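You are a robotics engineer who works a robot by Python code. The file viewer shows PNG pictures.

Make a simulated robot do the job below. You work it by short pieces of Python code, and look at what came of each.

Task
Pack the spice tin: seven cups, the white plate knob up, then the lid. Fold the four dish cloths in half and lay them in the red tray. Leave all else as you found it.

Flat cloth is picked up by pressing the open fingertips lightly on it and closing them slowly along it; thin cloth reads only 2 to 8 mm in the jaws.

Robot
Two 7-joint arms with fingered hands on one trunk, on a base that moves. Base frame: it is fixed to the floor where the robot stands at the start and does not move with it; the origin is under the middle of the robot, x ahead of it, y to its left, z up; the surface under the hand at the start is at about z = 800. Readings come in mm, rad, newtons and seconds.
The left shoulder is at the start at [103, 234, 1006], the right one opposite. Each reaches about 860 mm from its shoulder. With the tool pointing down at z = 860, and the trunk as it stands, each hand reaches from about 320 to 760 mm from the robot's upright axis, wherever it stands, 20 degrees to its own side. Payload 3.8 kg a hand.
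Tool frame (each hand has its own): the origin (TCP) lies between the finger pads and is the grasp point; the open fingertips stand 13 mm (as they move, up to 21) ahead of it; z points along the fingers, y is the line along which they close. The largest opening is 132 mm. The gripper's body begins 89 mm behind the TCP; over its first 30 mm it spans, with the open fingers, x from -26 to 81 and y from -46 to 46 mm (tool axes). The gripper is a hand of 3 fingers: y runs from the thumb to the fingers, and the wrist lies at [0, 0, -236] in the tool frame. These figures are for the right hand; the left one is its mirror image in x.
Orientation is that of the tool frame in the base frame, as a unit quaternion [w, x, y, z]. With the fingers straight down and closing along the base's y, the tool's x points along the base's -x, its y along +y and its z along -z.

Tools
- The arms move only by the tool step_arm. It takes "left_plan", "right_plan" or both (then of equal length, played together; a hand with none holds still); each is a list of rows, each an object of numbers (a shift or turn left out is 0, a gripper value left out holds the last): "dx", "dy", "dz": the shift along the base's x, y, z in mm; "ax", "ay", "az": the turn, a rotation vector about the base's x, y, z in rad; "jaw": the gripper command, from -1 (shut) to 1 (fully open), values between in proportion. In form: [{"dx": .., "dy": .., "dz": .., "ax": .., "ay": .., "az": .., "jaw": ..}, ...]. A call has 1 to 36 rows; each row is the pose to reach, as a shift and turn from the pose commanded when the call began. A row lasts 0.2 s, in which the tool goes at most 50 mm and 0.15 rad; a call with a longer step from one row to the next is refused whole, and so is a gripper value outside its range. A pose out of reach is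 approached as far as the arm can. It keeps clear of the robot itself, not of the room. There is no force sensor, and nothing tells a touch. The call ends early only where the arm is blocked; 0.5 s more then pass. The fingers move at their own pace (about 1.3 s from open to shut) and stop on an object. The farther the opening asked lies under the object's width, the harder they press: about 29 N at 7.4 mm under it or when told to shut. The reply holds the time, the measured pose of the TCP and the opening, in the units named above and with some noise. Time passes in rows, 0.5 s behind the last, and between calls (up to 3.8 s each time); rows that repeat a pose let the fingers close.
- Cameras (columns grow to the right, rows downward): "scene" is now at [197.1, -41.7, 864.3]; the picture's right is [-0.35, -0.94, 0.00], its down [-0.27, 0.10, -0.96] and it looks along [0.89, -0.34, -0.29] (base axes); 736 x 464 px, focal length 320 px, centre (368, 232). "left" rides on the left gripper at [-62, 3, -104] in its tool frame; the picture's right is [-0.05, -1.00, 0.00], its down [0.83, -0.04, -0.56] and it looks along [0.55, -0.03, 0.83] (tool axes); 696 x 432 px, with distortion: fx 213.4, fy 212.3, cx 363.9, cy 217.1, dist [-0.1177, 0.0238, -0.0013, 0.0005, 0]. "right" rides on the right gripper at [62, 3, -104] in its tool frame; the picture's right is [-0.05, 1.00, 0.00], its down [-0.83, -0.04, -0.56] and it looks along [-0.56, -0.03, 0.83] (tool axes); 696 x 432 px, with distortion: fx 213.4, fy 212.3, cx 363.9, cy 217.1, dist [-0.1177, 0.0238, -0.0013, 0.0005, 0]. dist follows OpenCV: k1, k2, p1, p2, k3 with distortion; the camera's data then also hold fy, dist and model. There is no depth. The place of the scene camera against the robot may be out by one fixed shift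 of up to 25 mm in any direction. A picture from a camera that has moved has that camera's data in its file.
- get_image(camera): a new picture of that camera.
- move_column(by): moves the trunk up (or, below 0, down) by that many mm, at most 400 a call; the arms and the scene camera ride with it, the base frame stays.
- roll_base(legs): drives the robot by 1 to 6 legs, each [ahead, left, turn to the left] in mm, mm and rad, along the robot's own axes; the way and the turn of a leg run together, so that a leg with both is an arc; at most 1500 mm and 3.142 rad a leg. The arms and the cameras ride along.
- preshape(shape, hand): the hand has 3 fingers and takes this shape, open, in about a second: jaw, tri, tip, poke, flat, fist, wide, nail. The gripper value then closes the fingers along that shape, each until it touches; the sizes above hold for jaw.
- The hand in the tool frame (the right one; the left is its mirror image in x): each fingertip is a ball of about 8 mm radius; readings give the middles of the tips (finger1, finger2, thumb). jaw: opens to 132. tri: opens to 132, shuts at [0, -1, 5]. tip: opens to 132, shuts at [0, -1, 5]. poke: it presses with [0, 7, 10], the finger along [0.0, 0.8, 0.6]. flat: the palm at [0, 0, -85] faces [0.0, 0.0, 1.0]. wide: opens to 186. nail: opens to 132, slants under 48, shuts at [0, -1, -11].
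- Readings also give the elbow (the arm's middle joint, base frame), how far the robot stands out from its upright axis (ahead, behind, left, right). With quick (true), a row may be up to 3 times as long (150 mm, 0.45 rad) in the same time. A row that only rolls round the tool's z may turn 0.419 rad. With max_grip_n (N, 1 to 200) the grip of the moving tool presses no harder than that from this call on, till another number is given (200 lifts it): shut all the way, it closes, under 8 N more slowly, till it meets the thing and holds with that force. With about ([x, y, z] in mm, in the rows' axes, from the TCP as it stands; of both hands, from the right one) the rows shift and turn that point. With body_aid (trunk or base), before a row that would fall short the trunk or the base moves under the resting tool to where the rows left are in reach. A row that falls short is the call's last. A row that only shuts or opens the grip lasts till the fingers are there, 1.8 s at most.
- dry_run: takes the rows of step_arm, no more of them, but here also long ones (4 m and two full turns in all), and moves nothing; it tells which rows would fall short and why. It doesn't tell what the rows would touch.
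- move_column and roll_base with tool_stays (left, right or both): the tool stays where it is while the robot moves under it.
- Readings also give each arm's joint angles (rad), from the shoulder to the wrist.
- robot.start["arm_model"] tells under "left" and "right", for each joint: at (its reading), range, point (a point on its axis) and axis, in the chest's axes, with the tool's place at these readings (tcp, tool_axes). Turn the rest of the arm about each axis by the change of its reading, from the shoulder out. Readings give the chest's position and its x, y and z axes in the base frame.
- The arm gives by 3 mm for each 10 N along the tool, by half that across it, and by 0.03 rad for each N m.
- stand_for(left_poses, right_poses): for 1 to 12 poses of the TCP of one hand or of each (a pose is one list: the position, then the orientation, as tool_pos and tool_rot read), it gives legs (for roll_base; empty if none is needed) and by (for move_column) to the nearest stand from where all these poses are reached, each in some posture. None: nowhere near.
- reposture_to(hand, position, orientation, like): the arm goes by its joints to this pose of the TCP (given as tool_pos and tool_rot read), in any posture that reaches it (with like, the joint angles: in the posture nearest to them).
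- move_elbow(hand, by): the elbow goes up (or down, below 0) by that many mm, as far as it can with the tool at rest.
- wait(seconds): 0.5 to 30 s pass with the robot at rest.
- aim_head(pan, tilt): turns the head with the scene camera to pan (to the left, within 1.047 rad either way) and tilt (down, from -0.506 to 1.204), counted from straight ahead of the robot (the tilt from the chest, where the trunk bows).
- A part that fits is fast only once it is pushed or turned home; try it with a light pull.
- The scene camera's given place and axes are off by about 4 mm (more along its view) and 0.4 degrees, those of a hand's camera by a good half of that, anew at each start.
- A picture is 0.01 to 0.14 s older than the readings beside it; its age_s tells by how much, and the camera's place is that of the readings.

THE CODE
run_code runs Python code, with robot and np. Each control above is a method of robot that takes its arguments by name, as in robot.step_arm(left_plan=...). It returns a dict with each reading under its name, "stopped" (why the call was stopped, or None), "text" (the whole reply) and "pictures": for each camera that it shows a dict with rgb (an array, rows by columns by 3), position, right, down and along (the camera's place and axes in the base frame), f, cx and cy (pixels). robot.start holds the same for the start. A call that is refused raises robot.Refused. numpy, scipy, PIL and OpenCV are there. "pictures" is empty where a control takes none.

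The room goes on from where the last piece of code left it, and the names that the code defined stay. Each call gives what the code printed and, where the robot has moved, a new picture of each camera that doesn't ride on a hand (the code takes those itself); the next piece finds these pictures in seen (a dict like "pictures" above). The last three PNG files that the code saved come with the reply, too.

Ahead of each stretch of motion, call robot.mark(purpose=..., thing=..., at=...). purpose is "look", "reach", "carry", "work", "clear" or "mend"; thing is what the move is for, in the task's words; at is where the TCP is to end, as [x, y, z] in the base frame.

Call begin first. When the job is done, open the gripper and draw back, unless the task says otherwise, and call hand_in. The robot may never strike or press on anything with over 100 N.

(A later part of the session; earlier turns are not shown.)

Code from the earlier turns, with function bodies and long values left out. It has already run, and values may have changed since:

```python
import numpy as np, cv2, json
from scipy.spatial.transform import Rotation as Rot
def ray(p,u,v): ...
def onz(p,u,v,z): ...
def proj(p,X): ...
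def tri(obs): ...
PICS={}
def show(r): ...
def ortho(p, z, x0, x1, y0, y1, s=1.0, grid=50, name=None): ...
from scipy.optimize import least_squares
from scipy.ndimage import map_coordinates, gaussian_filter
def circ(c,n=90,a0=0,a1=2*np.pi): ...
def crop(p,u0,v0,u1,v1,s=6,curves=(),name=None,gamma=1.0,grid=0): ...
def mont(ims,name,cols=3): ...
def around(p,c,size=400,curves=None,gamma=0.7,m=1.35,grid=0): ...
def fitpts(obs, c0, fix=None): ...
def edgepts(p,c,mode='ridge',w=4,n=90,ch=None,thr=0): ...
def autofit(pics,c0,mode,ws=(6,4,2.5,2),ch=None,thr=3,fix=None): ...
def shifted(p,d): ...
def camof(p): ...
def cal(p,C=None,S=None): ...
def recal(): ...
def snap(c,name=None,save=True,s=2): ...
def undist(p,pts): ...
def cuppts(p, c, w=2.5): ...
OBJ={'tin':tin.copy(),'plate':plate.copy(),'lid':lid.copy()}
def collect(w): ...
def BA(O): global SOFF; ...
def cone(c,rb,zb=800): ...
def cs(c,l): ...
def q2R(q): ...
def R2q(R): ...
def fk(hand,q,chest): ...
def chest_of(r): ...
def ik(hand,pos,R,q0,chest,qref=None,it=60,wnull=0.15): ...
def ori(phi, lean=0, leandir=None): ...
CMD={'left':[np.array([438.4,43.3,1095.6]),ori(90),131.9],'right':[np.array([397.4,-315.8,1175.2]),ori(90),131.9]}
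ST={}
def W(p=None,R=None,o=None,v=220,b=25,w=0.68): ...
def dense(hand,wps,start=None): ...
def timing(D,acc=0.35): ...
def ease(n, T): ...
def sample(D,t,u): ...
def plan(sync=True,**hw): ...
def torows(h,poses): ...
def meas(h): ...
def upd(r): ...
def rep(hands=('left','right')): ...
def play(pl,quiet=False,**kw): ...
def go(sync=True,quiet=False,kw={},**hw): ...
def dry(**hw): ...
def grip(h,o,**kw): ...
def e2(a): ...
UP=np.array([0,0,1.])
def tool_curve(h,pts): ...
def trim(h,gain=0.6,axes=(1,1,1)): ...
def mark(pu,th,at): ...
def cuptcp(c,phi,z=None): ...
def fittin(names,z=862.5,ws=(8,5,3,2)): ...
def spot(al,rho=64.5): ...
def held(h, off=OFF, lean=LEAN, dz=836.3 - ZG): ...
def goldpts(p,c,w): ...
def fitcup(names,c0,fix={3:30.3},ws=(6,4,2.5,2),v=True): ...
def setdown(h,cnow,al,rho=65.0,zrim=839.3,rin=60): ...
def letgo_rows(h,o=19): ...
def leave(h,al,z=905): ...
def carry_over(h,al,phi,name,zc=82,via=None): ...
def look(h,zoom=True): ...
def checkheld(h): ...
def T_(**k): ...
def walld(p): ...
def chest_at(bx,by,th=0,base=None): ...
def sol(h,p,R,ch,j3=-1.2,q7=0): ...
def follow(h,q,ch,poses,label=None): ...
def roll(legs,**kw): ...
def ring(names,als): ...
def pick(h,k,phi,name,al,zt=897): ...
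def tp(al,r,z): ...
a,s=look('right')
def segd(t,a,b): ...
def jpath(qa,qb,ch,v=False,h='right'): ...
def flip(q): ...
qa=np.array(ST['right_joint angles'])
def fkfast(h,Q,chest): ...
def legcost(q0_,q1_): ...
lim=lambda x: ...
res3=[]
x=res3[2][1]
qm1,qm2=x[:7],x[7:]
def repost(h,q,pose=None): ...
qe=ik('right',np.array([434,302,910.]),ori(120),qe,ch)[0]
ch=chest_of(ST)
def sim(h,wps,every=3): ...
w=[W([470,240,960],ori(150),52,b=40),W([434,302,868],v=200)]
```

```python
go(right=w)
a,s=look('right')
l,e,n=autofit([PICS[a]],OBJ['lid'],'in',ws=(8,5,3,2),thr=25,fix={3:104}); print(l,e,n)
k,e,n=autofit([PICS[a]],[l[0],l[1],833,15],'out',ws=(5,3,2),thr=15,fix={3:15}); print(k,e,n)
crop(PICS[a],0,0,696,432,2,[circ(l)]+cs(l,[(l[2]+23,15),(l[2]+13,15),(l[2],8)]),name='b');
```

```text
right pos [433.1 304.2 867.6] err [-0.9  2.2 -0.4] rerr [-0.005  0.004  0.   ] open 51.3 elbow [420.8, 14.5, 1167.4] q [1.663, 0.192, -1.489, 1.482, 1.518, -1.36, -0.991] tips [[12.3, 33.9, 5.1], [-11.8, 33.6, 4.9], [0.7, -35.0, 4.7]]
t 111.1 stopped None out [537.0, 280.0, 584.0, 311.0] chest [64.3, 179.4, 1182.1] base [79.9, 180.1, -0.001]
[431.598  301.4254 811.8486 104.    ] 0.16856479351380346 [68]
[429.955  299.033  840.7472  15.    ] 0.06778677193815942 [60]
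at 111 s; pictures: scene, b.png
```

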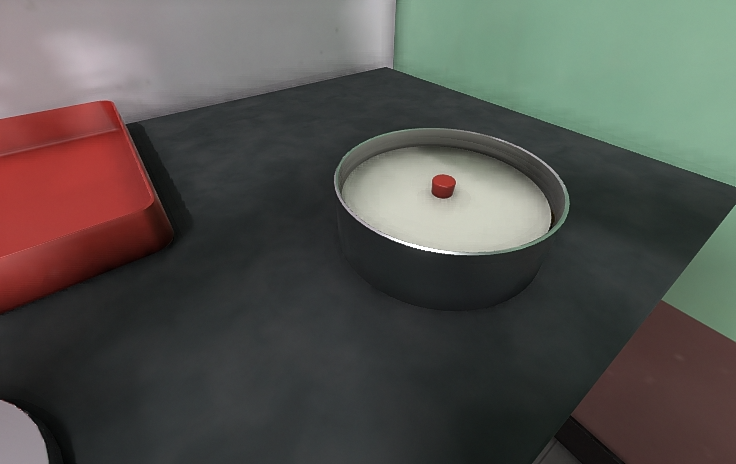

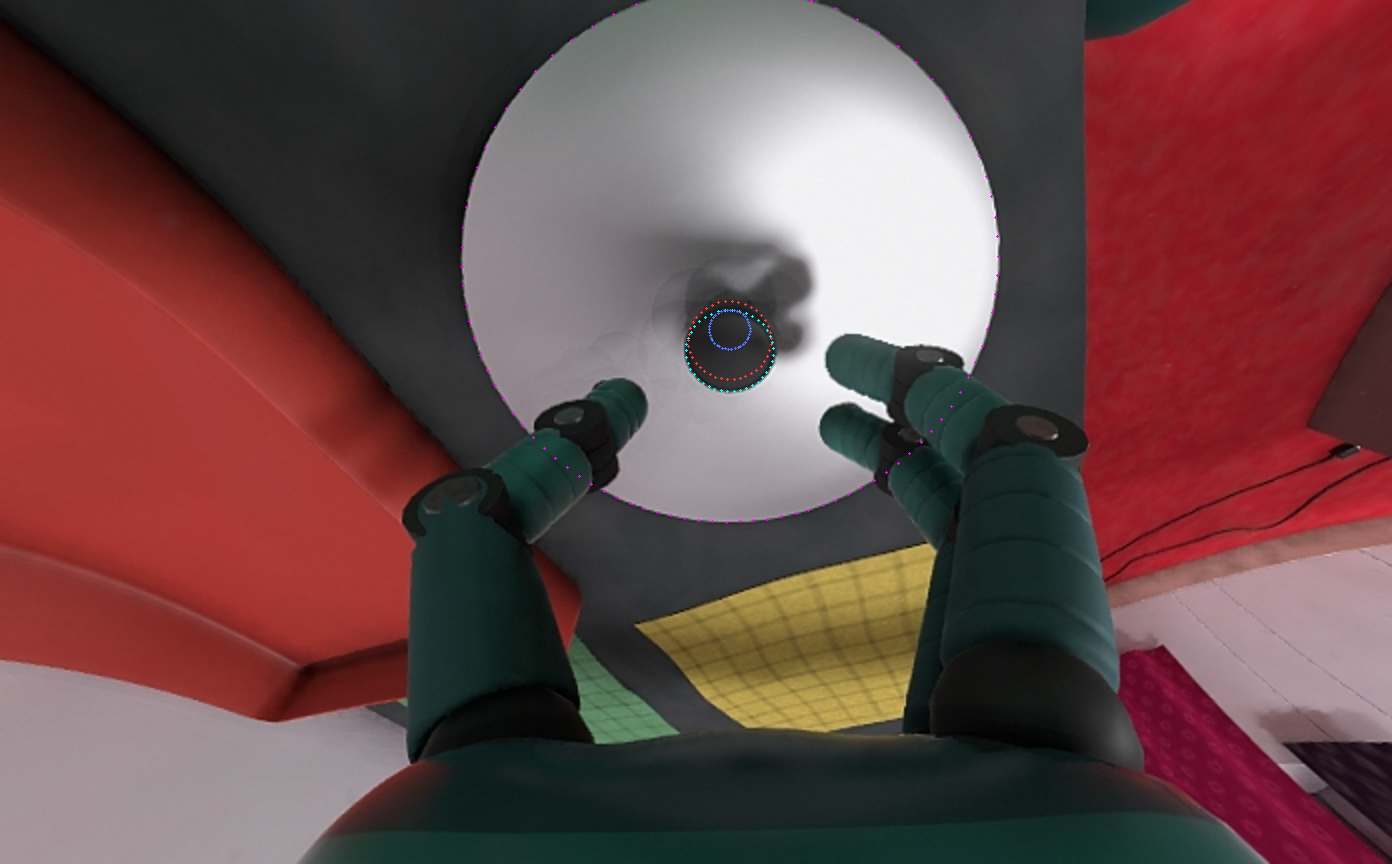

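```python
trim('right',0.7)
g=np.array([431.8,301.6,834.5])-2.3*e2(150)
go(right=[W(g+UP*8,v=100,b=0),W(g,v=50)],quiet=True)
grip('right',0,max_grip_n=28)
a,s=look('right'); crop(PICS[a],240,110,500,310,4,name='b',gamma=.7)
p0=CMD['right'][0].copy(); over=np.array([392.8,-114,915])-2.3*e2(130)
w=[W(np.r_[p0[:2],920],v=140,b=40),W(over,ori(130),v=200)]
dry(right=w); sim('right',w,2)
```

```text
right pos [434.4 299.  834.4] err [ 0.6 -1.5 -0.1] rerr [-0.004  0.002  0.   ] open 24.3 elbow [418.4, 13.1, 1149.0] q [1.607, 0.178, -1.529, 1.459, 1.468, -1.318, -1.0] tips [[12.6, 20.2, 5.5], [-12.3, 19.0, 5.0], [0.0, -20.0, 4.7]]
t 113.9 stopped None out [537.0, 280.0, 584.0, 311.0] chest [65.1, 180.0, 1183.1] base [79.9, 180.1, -0.001]
14 rows: every row is in reach
0 [434. 300. 851.] [ 1.63  0.19 -1.51  1.49  1.48 -1.34 -0.99] 0.0 [ 422.   10. 1159.] wall 474.0
2 [433. 294. 906.] [ 1.71  0.26 -1.44  1.57  1.56 -1.41 -0.97] 0.0 [ 427.   -1. 1191.] wall 463.0
4 [426. 221. 919.] [ 1.68  0.48 -1.43  1.83  1.56 -1.41 -0.86] 0.0 [ 431.  -74. 1203.] wall 392.0
6 [419. 142. 918.] [ 1.62  0.72 -1.44  2.06  1.53 -1.39 -0.82] 0.0 [ 417. -152. 1209.] wall 313.0
8 [411.  63. 917.] [ 1.56  0.98 -1.45  2.22  1.51 -1.36 -0.85] 0.0 [ 382. -228. 1216.] wall 232.0
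10 [404. -17. 916.] [ 1.5   1.25 -1.46  2.32  1.5  -1.32 -0.95] 0.0 [ 325. -295. 1229.] wall 157.0
12 [396. -96. 915.] [ 1.43  1.51 -1.48  2.35  1.52 -1.25 -1.13] 0.0 [ 254. -341. 1246.] wall 100.0
13 [ 394. -116.  915.] [ 1.41  1.58 -1.48  2.34  1.53 -1.23 -1.19] 0.0 [ 236. -349. 1251.] wall 89.0
at 114 s; pictures: scene, b.png
```

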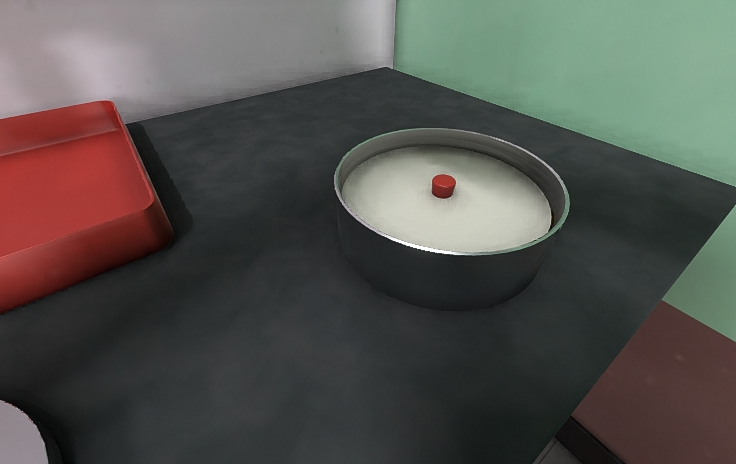

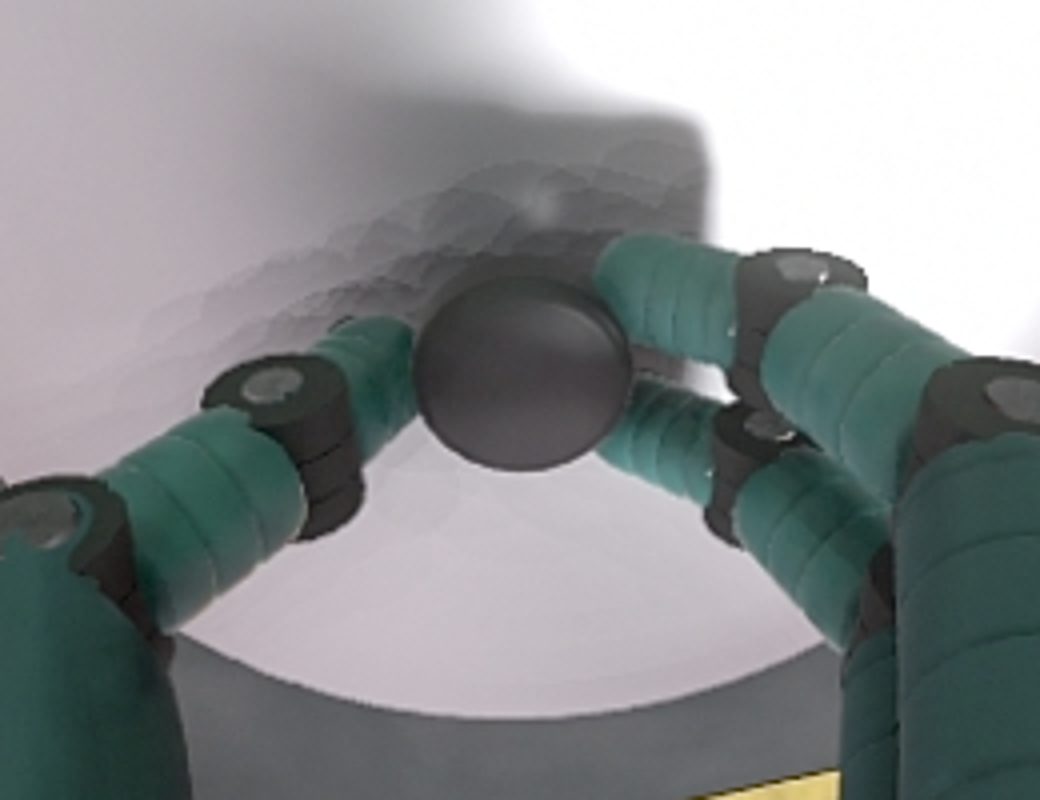

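```python
mark('carry','lid',[393,-116,888])
go(right=[W(np.r_[p0[:2],915],v=130)],quiet=True)
a,s=look('right'); print(ST['right_opening'],autofit([PICS[a]],[432,301,892,104],'in',ws=(8,5,3,2),thr=25,fix={3:104}))
assert ST['right_opening']>18
roll([[10,120,0]])
over=np.array([392.8,-114,915])-2.3*e2(110)
w=[W(over,ori(110),v=200)]
dry(right=w); sim('right',w,3)
```

```text
23.9 (array([433.3431, 301.2415, 891.7722, 104.    ]), np.float64(0.21488238232074103), [52])
left pos [548.9 682.8 966.6] err [ 0.   0.  -1.7] rerr [ 0.001 -0.002  0.   ] open 42.9 elbow [282.2, 815.4, 1223.2] q [1.3, 1.422, -1.14, 1.689, -1.482, 1.503, -0.48] tips [[-11.6, 29.9, 5.3], [12.0, 30.1, 5.0], [-0.3, -30.9, 3.9]]
right pos [446.1 420.3 914.4] err [ 0.   0.  -0.3] rerr [-0.005  0.004  0.   ] open 23.9 elbow [436.5, 124.2, 1194.8] q [1.724, 0.244, -1.422, 1.536, 1.58, -1.422, -0.983] tips [[12.6, 20.2, 5.5], [-12.3, 19.0, 5.0], [-0.4, -19.1, 2.3]]
t 116.7 stopped None out [538.0, 280.0, 587.0, 306.0] chest [76.0, 301.5, 1182.9] base [90.8, 298.8, 0.005]
15 rows: every row is in reach
0 [444. 397. 915.] [ 1.71  0.32 -1.43  1.64  1.57 -1.41 -0.93] 0.0 [ 440.  102. 1198.] wall 567.0
3 [433. 283. 915.] [ 1.63  0.66 -1.45  2.    1.53 -1.39 -0.77] 0.0 [ 433.  -11. 1206.] wall 455.0
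6 [422. 169. 915.] [ 1.55  1.03 -1.46  2.24  1.5  -1.35 -0.75] 0.0 [ 384. -120. 1218.] wall 339.0
9 [410.  55. 915.] [ 1.46  1.42 -1.47  2.35  1.51 -1.28 -0.89] 0.0 [ 293. -205. 1240.] wall 240.0
12 [399. -59. 915.] [ 1.37  1.75 -1.51  2.29  1.57 -1.17 -1.16] 0.0 [ 194. -243. 1267.] wall 188.0
14 [ 394. -116.  915.] [ 1.33  1.87 -1.53  2.21  1.62 -1.12 -1.31] 0.0 [ 157. -247. 1279.] wall 178.0
at 117 s; pictures: scene
```

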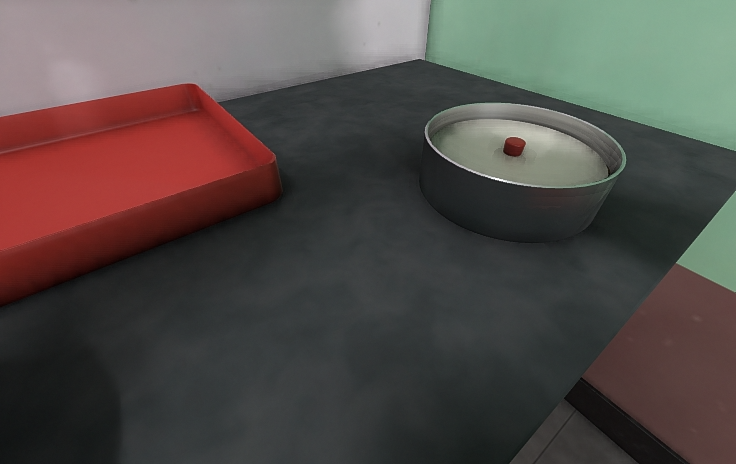

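```python
a,s=look('right'); TS=fittin([s]); print(autofit([PICS[s]],TS,'ridge',ws=(3,2),fix={3:98.5},thr=10)); Stin=s
go(right=w)
a,s=look('right'); pc=np.r_[meas('right')[0]+2.3*e2(110)-UP*23,104]
lh=autofit([PICS[a]],pc,'in',ws=(8,5,3,2),thr=25,fix={3:104}); print('hand',lh)
ls=autofit([PICS[s]],lh[0],'any',ws=(4,3,2),thr=20,fix={3:104}); print('scene',ls)
around(PICS[s],[393,-114,860,104],1200,[circ(lh[0]),circ(TS),circ(lh[0]-[0,0,13,0])],m=1.25).save('a.png');crop(PICS[a],0,0,696,432,2,[circ(lh[0]),circ(TS)],name='b');
```

```text
tin ['S34'] [ 392.3 -114.3  862.5   98.2] 0.27 [68]
(array([ 392.7146, -115.4419,  861.9922,   98.5   ]), np.float64(0.2748631528308101), [68])
right pos [ 395.4 -119.1  915. ] err [ 1.8 -2.9  0. ] rerr [-0.002  0.002  0.001] open 23.9 elbow [154.5, -247.6, 1279.5] q [1.295, 1.866, -1.496, 2.201, 1.625, -1.133, -1.309] tips [[12.6, 20.2, 5.5], [-12.3, 19.0, 5.0], [-0.4, -19.1, 2.3]]
t 120.1 stopped None out [537.0, 280.0, 584.0, 624.0] chest [74.1, 299.2, 1184.1] base [90.8, 298.6, 0.005]
hand (array([ 394.0874, -118.2802,  892.5425,  104.    ]), np.float64(0.3354291984507503), [59])
scene (array([ 390.4344, -109.0346,  893.0012,  104.    ]), np.float64(1.0081869577900133), [55])
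at 120 s; pictures: scene, a.png, b.png
```

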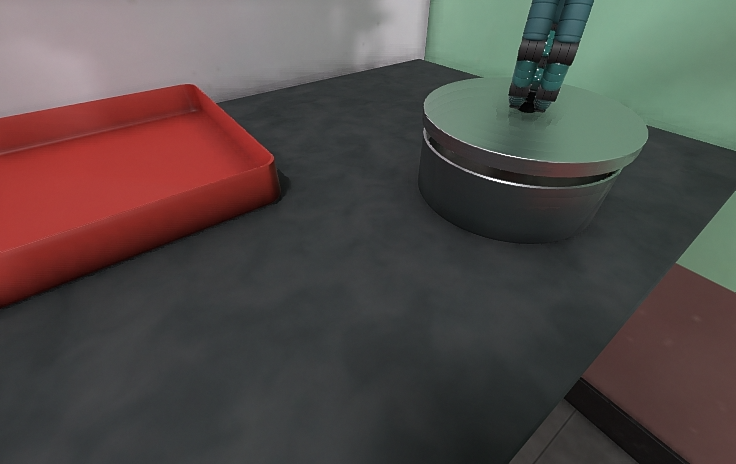

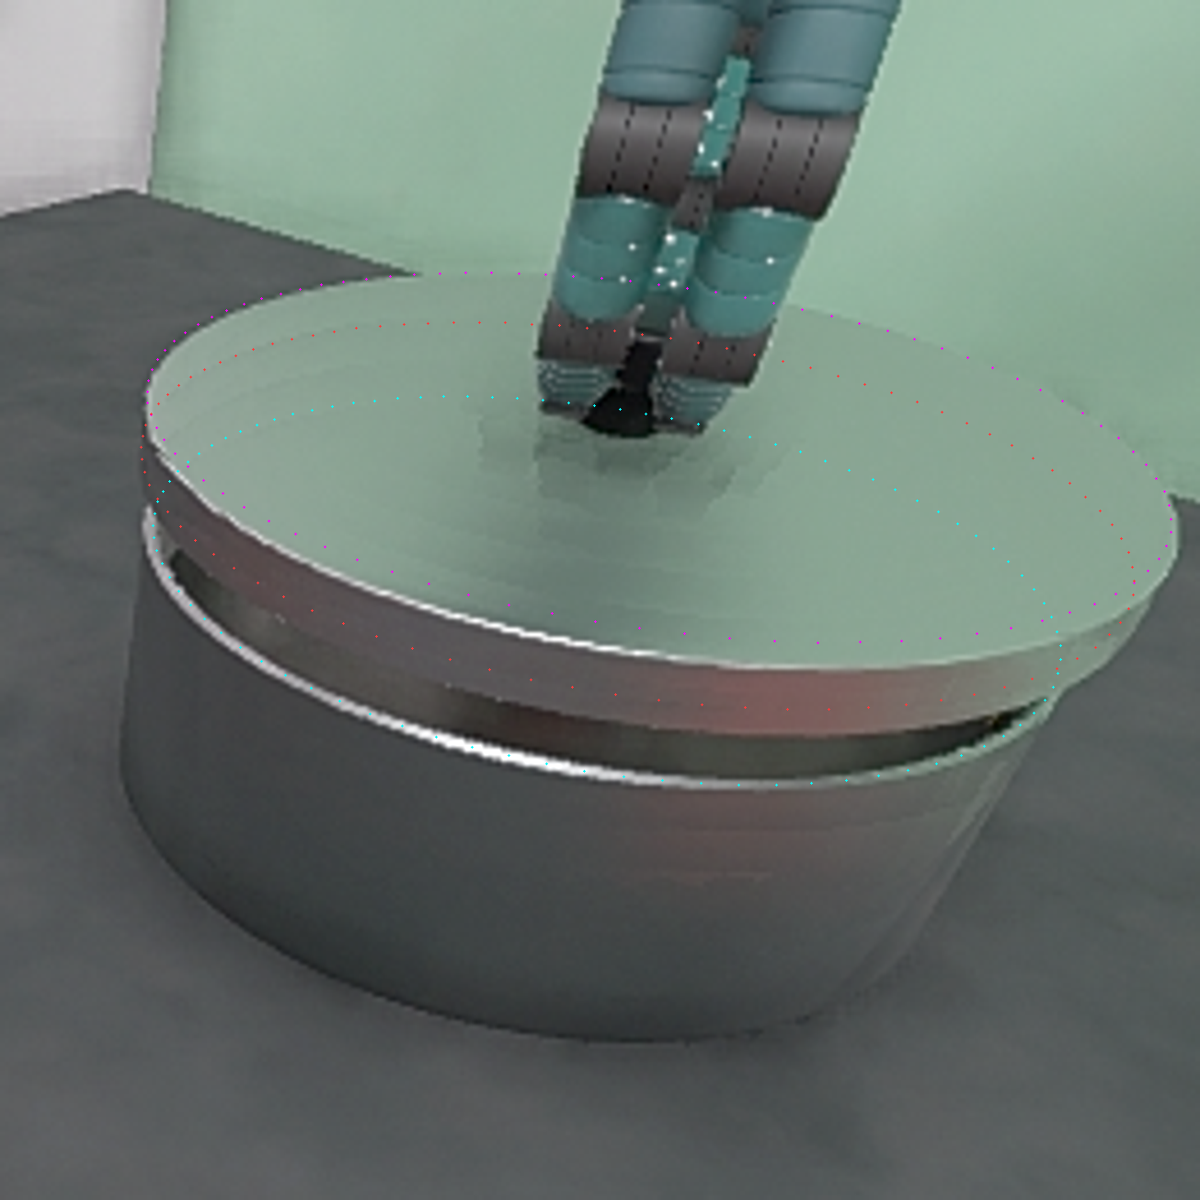

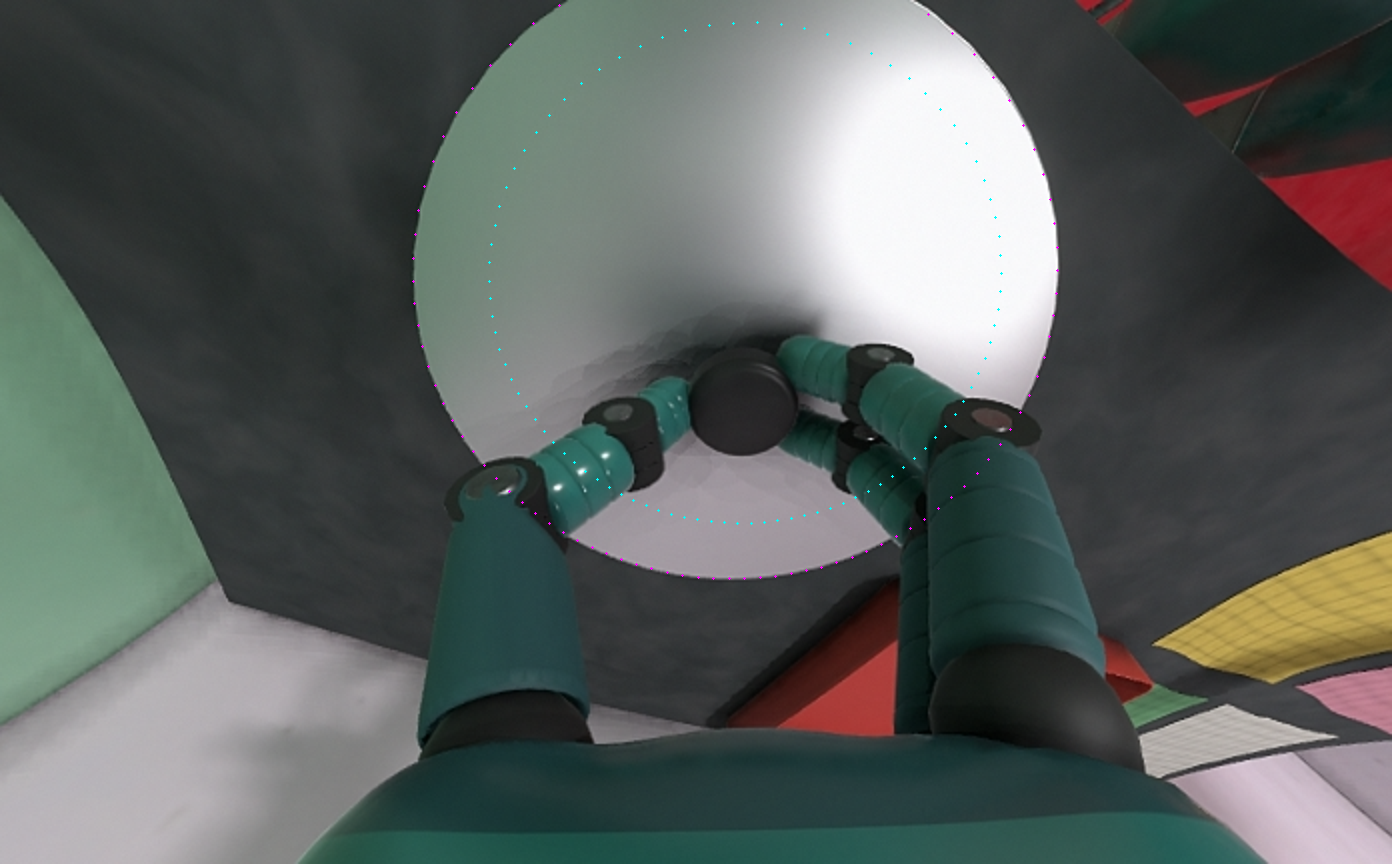

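```python
def circ3(x,n=90,dz=0,r=None):
    R=Rot.from_rotvec([x[4],x[5],0]); a=np.linspace(0,2*np.pi,n,endpoint=False); r=x[3] if r is None else r
    return R.apply(np.stack([r*np.cos(a),r*np.sin(a),np.full(n,dz)],1))+x[:3]
def edge3(p,X,w,mode,thr):
    g=gaussian_filter(p['rgb'].astype(float),(0.5,0.5,0)); uv=proj(p,X); cen=uv.mean(0); t=np.roll(uv,-1,0)-np.roll(uv,1,0); out=[]
    for a,tt in zip(uv,t):
        if not(w+2<a[0]<g.shape[1]-w-3 and w+2<a[1]<g.shape[0]-w-3): continue
        nn=np.array([tt[1],-tt[0]]); nn/=np.linalg.norm(nn)
        if nn@(a-cen)<0: nn=-nn
        s=np.arange(-w-1.5,w+1.51,0.1); pr=map_coordinates(g.mean(2),[a[1]+s*nn[1],a[0]+s*nn[0]],order=3,prefilter=False)
        sc=pr[8:-22]-pr[22:-8]
        if mode=='any': sc=np.abs(sc)
        k=np.argmax(sc)
        if sc[k]>thr and 0<k<len(sc)-1: out.append(a+s[15+k]*nn)
    return np.array(out).reshape(-1,2)
def fit3(names,x0,rfix=104,ws=(6,4,3,2),thr=22):
    x=np.array(x0,float)
    for w_ in ws:
        obs=[(PICS[k],edge3(PICS[k],circ3(x),w_,'in',thr)) for k in names]
        RR=[(np.array(p['position']),np.array([ray(p,u,v) for u,v in pts])) for p,pts in obs]
        def res(x):
            nrm=Rot.from_rotvec([x[4],x[5],0]).apply([0,0,1]); out=[]
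            for o,d in RR:
                t=((x[:3]-o)@nrm)/(d@nrm); out.append((np.linalg.norm(o+d*t[:,None]-x[:3],axis=1)-x[3])*np.abs(d@nrm)**.5)
            if rfix: out.append([30*(x[3]-rfix)])
            return np.concatenate(out)
        s_=least_squares(res,x,loss='soft_l1',f_scale=.4,x_scale=[1,1,1,1,.01,.01]); x=s_.x
    print(names,x[:4].round(1),np.degrees(x[4:]).round(2),np.sqrt(np.mean(s_.fun**2)).round(2),[len(o[1]) for o in obs]); return x
x0=np.r_[lh[0],-0.04,-0.015]
xh=fit3([a],x0); xs=fit3([s],x0); xb=fit3([a,s],x0); fit3([a,s],xb,rfix=None)
fit3(['R32'],[432,301,812,104,0,0]); fit3(['R33'],[433,301,892,104,0,0]); 
around(PICS[s],[393,-114,860,104],1200,[circ3(xb),circ(TS),circ3(xb,dz=-13)],m=1.25).save('a.png')
```

```text
['R35'] [ 393.1 -116.8  892.4  104. ] [-1.2  -0.67] 0.18 [62]
['S35'] [ 391.7 -114.5  891.8  104. ] [-1.31 -0.36] 0.11 [57]
['R35', 'S35'] [ 392.7 -115.8  892.3  104. ] [-1.95 -0.8 ] 0.79 [62, 57]
['R35', 'S35'] [ 393.7 -117.1  890.4  105.5] [-0.74 -0.66] 0.51 [62, 59]
['R32'] [432.5 302.2 811.4 104. ] [-0.12 -0.05] 0.13 [62]
['R33'] [432.3 301.7 891.7 104. ] [-0.48 -0.84] 0.19 [54]
at 120 s; pictures: a.png
```

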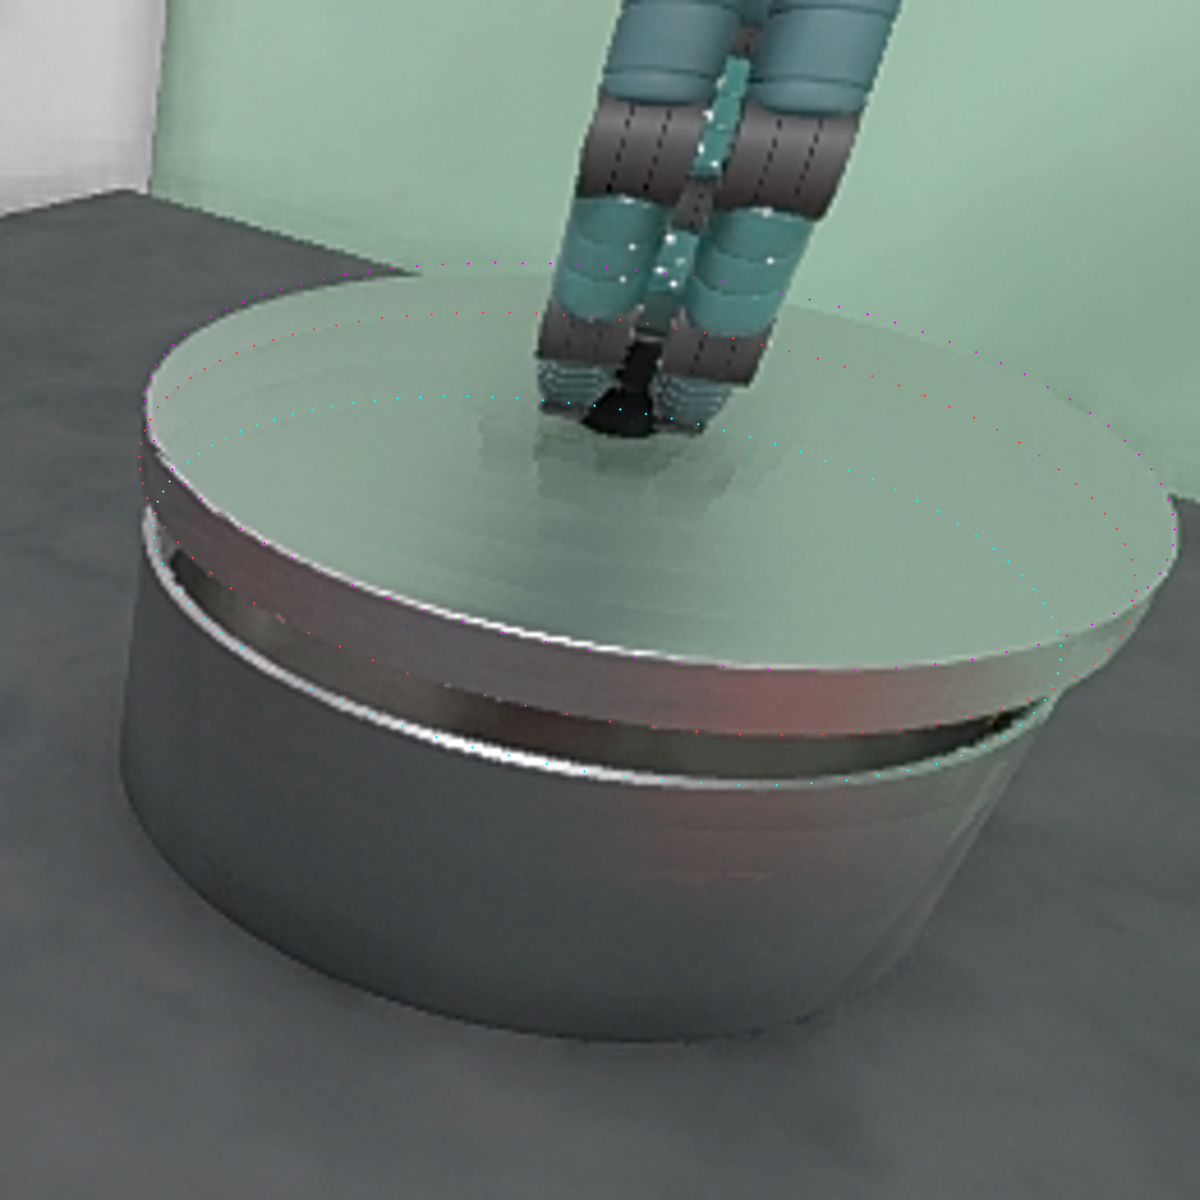

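```python
p0,R0,_=CMD['right']; p0=p0.copy(); R1=Rot.from_rotvec(np.radians([1.15,0.55,0]))*R0
go(right=[W(p0+[0.8,0.7,-9],R1,v=35,b=0),W(p0+[0.8,0.7,-22],v=25)])
a,s=look('right'); x0=np.array([393,-115,870,104,0,0])
xh=fit3([a],x0); xs=fit3([s],x0,ws=(4,3,2))
around(PICS[s],[393,-114,845,104],1200,[circ3(xs),circ(TS),circ3(xs,dz=-13)],m=1.25).save('a.png')
```

```text
right pos [ 395.4 -116.6  892.8] err [ 1.  -1.1 -0.2] rerr [-0.002  0.002  0.001] open 24.0 elbow [164.1, -252.0, 1266.8] q [1.253, 1.833, -1.518, 2.173, 1.611, -1.079, -1.316] tips [[12.6, 20.2, 5.5], [-12.3, 19.0, 5.0], [-0.4, -19.1, 2.3]]
t 121.4 stopped None out [537.0, 280.0, 584.0, 624.0] chest [74.2, 298.9, 1184.1] base [90.8, 298.6, 0.005]
['R36'] [ 393.3 -113.4  871.1  104. ] [-0.39 -1.33] 0.2 [62]
['S36'] [ 391.1 -112.   869.8  104. ] [-0.42 -1.12] 0.24 [83]
at 121 s; pictures: scene, a.png
```

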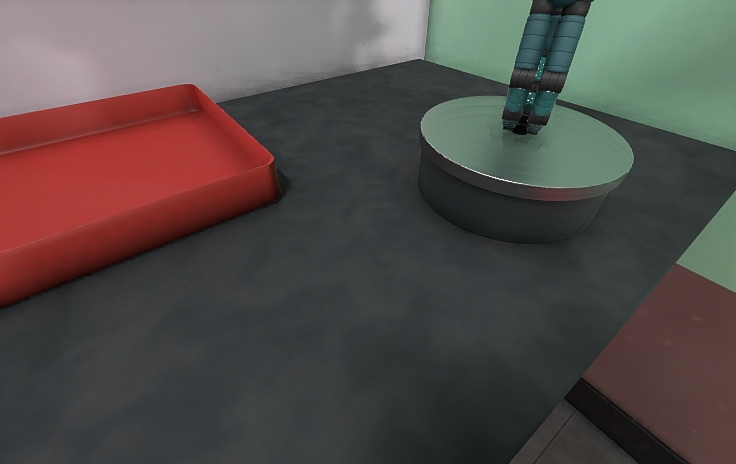

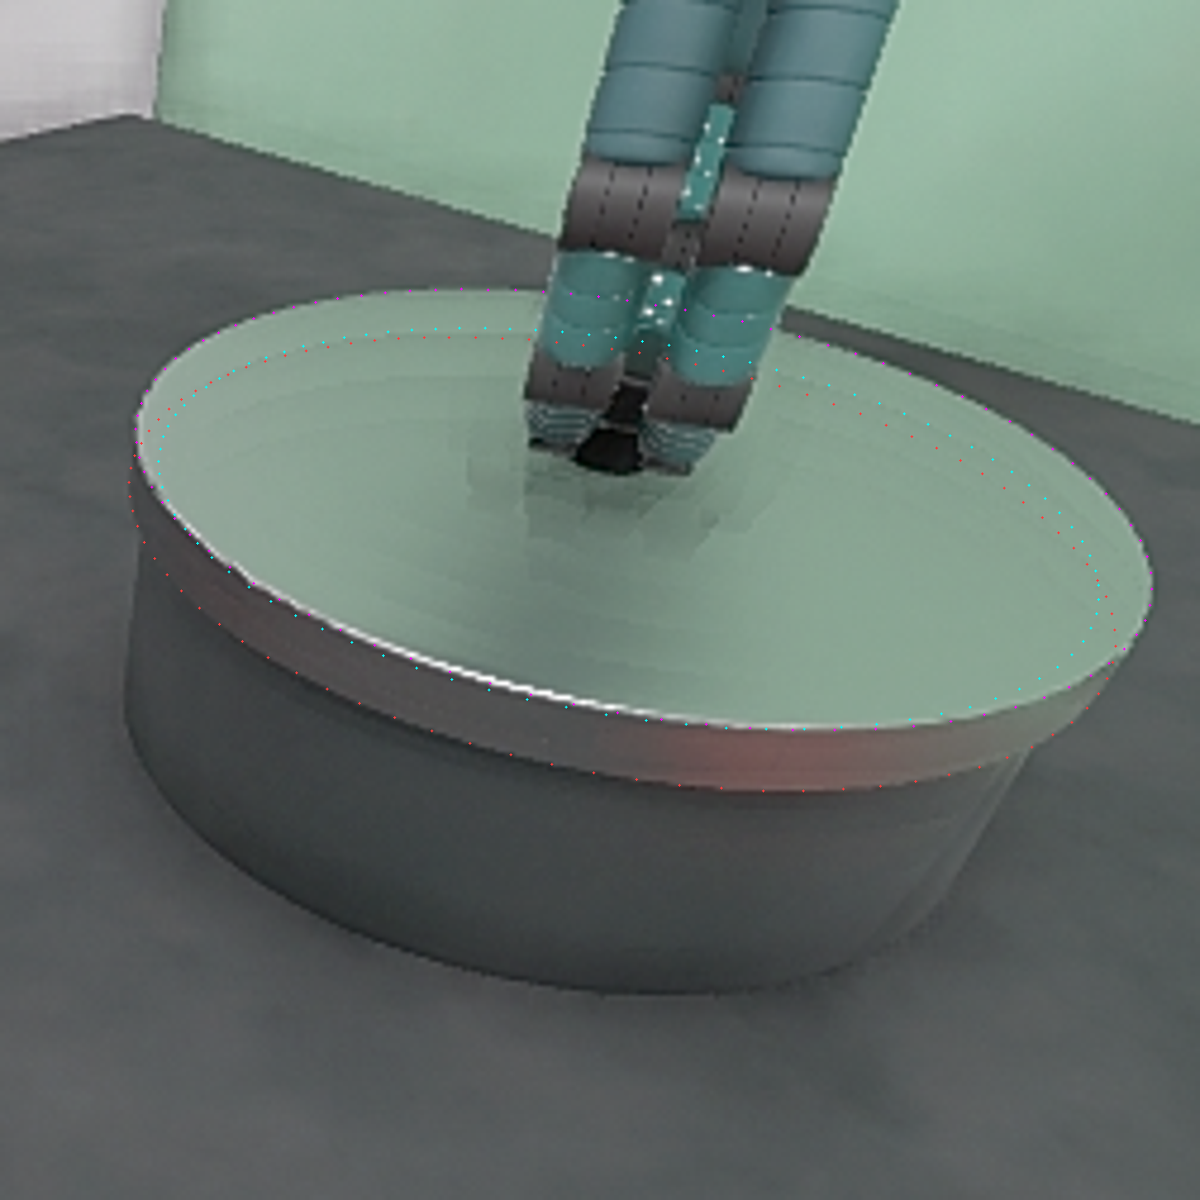

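```python
p0,R0,_=CMD['right']; p0=p0.copy(); R1=Rot.from_rotvec(np.radians([0.3,0.7,0]))*R0
mark('work','lid',p0-UP*7)
go(right=[W(p0+[0.9,-1.2,-4],R1,v=20,b=0),W(p0+[0.9,-1.2,-13],v=15)])
a,s=look('right'); x0=np.array([393,-114,865,104,0,0])
xh=fit3([a],x0); xs=fit3([s],x0,ws=(4,3,2))
around(PICS[s],[393,-114,845,104],1200,[circ3(xs),circ(TS),circ3(xs,dz=-13),circ([TS[0],TS[1],798,99.8])],m=1.25).save('a.png'); crop(PICS[a],240,110,500,310,4,name='b',gamma=.7);
```

```text
right pos [ 394.3 -118.4  887.6] err [-1.  -1.7  7.6] rerr [-0.004  0.004  0.001] open 24.4 elbow [170.5, -251.1, 1268.0] q [1.241, 1.812, -1.52, 2.152, 1.614, -1.079, -1.323] tips [[12.6, 20.2, 5.5], [-12.3, 19.0, 5.0], [-0.4, -19.1, 2.3]]
t 122.8 stopped None out [537.0, 280.0, 584.0, 623.0] chest [72.5, 300.3, 1182.9] base [90.8, 298.6, 0.005]
['R37'] [ 391.7 -113.8  866.5  104. ] [ 0.03 -0.18] 0.2 [62]
['S37'] [ 391.2 -112.6  865.4  104. ] [-0.2   0.06] 0.15 [83]
at 123 s; pictures: scene, a.png, b.png
```

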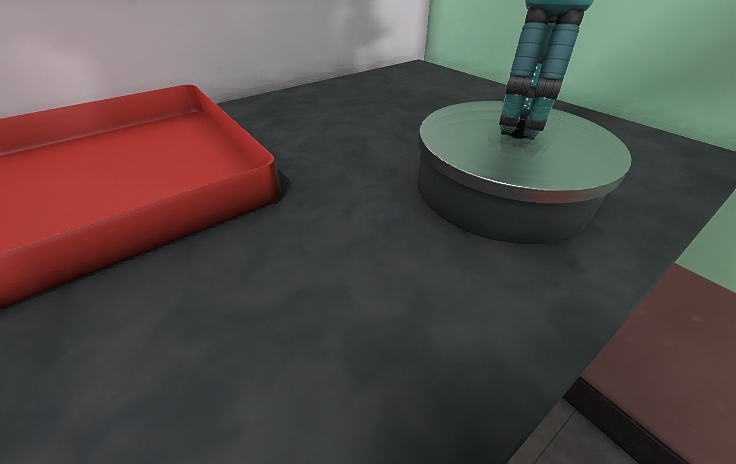

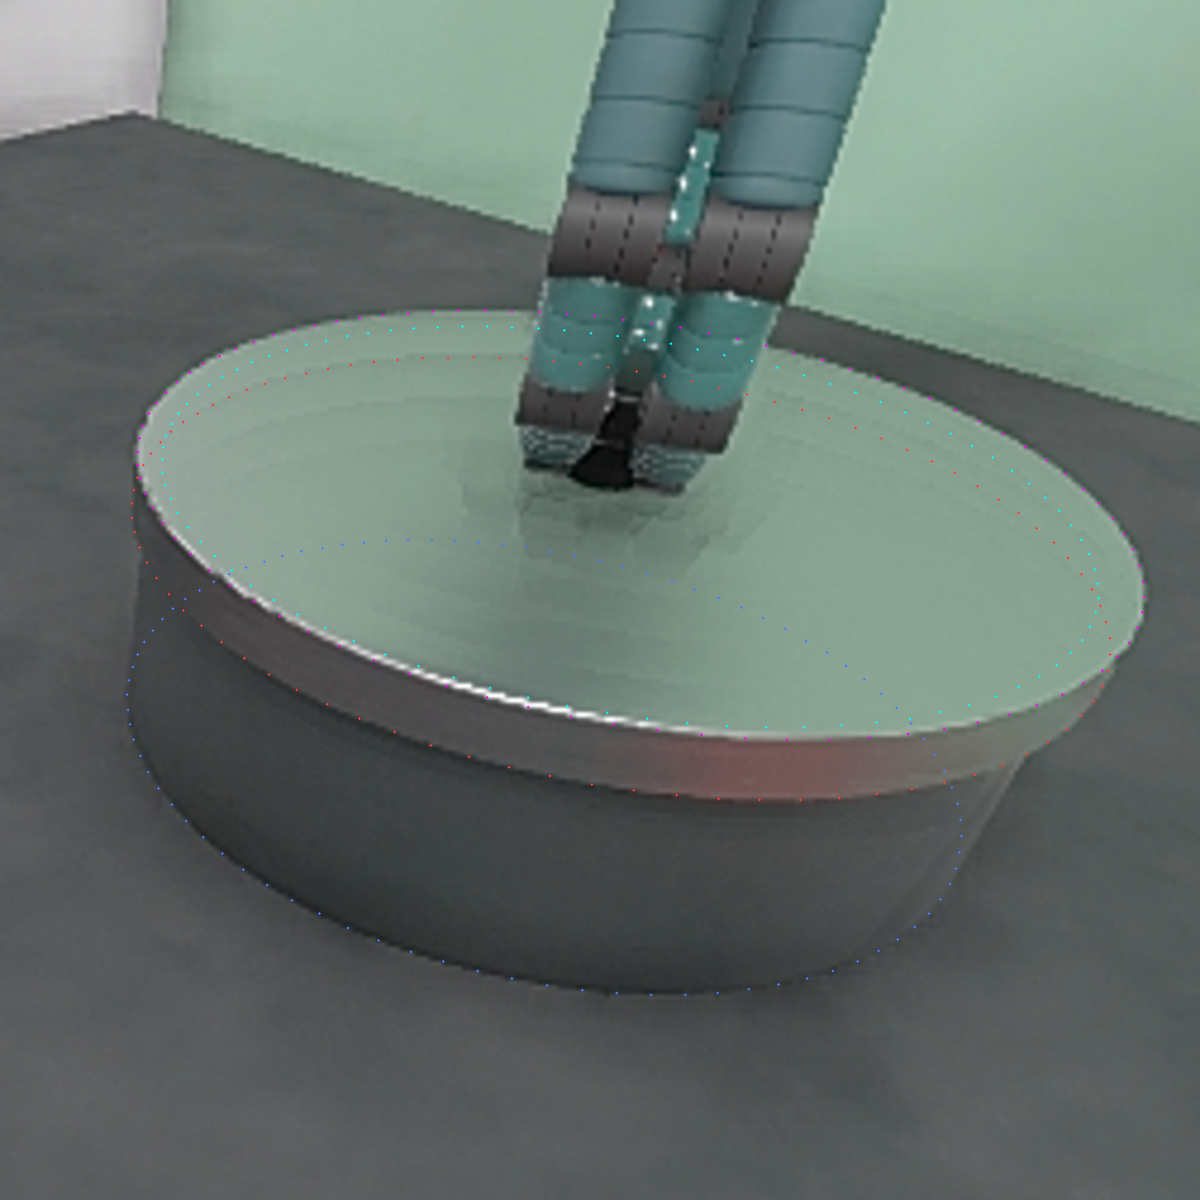

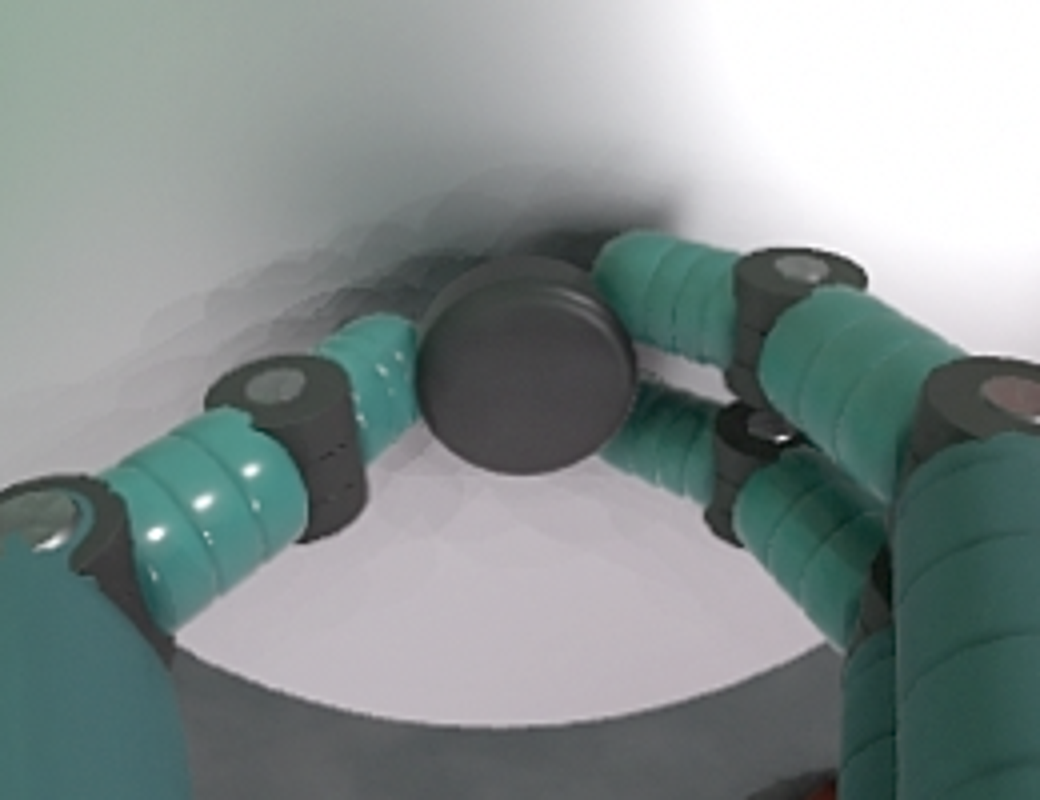

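```python
Spress=s; pseat=CMD['right'][0]+UP*7.6
go(right=[W(pseat+UP*5,v=25)])
a,s=look('right'); xs=fit3([s],[393,-114,870,104,0,0],ws=(4,3,2))
mont([around(PICS[k],[393,-114,835,104],700,[circ([TS[0],TS[1],798,99.8])],m=1.25) for k in(Spress,s)],'a',2)
```

```text
right pos [ 393.7 -118.2  892.8] err [-1.6 -1.5  0.2] rerr [-0.001  0.003  0.001] open 24.3 elbow [169.1, -250.4, 1267.7] q [1.25, 1.824, -1.51, 2.159, 1.63, -1.094, -1.33] tips [[12.6, 20.2, 5.5], [-12.3, 19.0, 5.0], [-0.4, -19.1, 2.3]]
t 123.9 stopped None out [537.0, 280.0, 584.0, 624.0] chest [73.9, 298.7, 1182.0] base [90.8, 298.6, 0.005]
['S38'] [ 391.  -112.3  870.3  104. ] [-0.18  0.32] 0.13 [81]
at 124 s; pictures: scene, a.png
```

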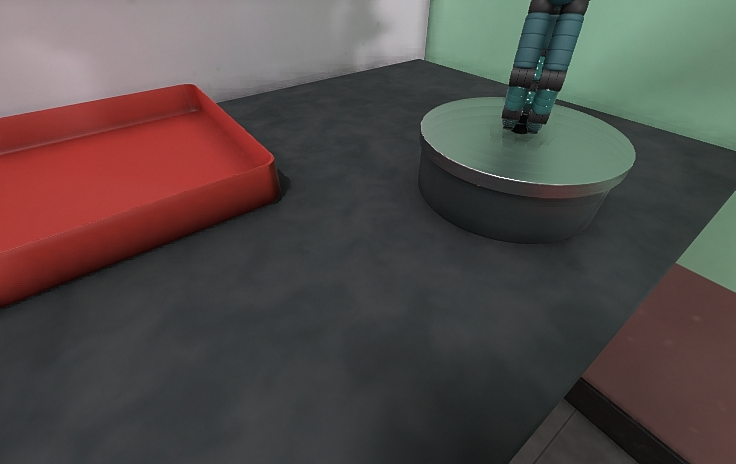

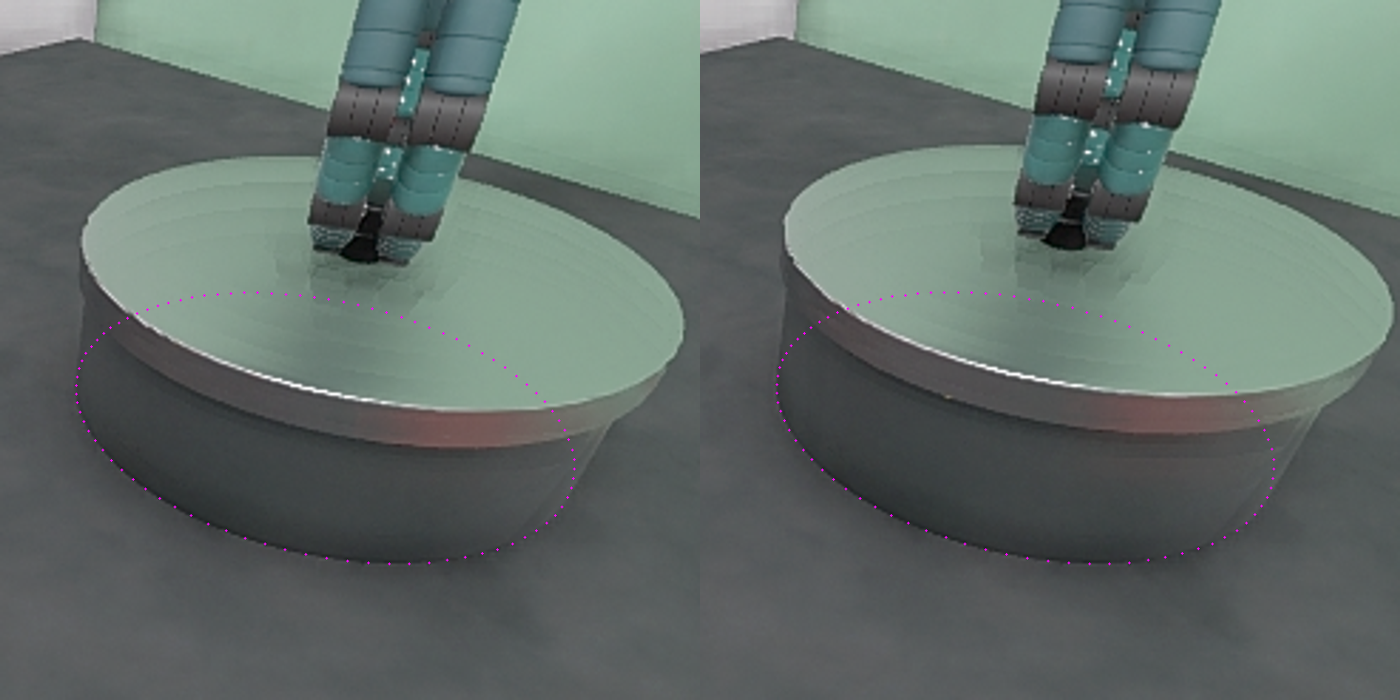

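```python
mark('work','lid',pseat)
go(right=[W(pseat+[0.8,0,17],v=45)],quiet=True)
go(right=[W(pseat+[0.8,0,2],v=35,b=0),W(pseat+[0.8,0,-14],v=20)])
a,s=look('right'); xs=fit3([s],[393,-114,865,104,0,0],ws=(4,3,2)); fit3([a],xs)
mont([around(PICS[k],[393,-114,835,104],700,[circ([TS[0],TS[1],798,99.8])],m=1.25) for k in(Spress,s)],'a',2)
```

```text
right pos [ 395.2 -119.2  880.5] err [-0.9 -2.5  6.9] rerr [-0.004 -0.004 -0.001] open 24.9 elbow [175.4, -249.2, 1265.3] q [1.216, 1.803, -1.51, 2.147, 1.599, -1.066, -1.316] tips [[12.0, 18.0, 3.3], [-12.1, 16.8, 4.0], [0.7, -16.3, 2.5]]
t 127.0 stopped None out [536.0, 280.0, 584.0, 623.0] chest [72.6, 300.4, 1182.5] base [90.8, 298.6, 0.005]
['S39'] [ 391.3 -112.   865.5  104. ] [-0.28  0.01] 0.48 [88]
['R39'] [ 391.9 -112.1  865.7  104. ] [-0.12 -0.18] 0.09 [60]
at 127 s; pictures: scene, a.png
```

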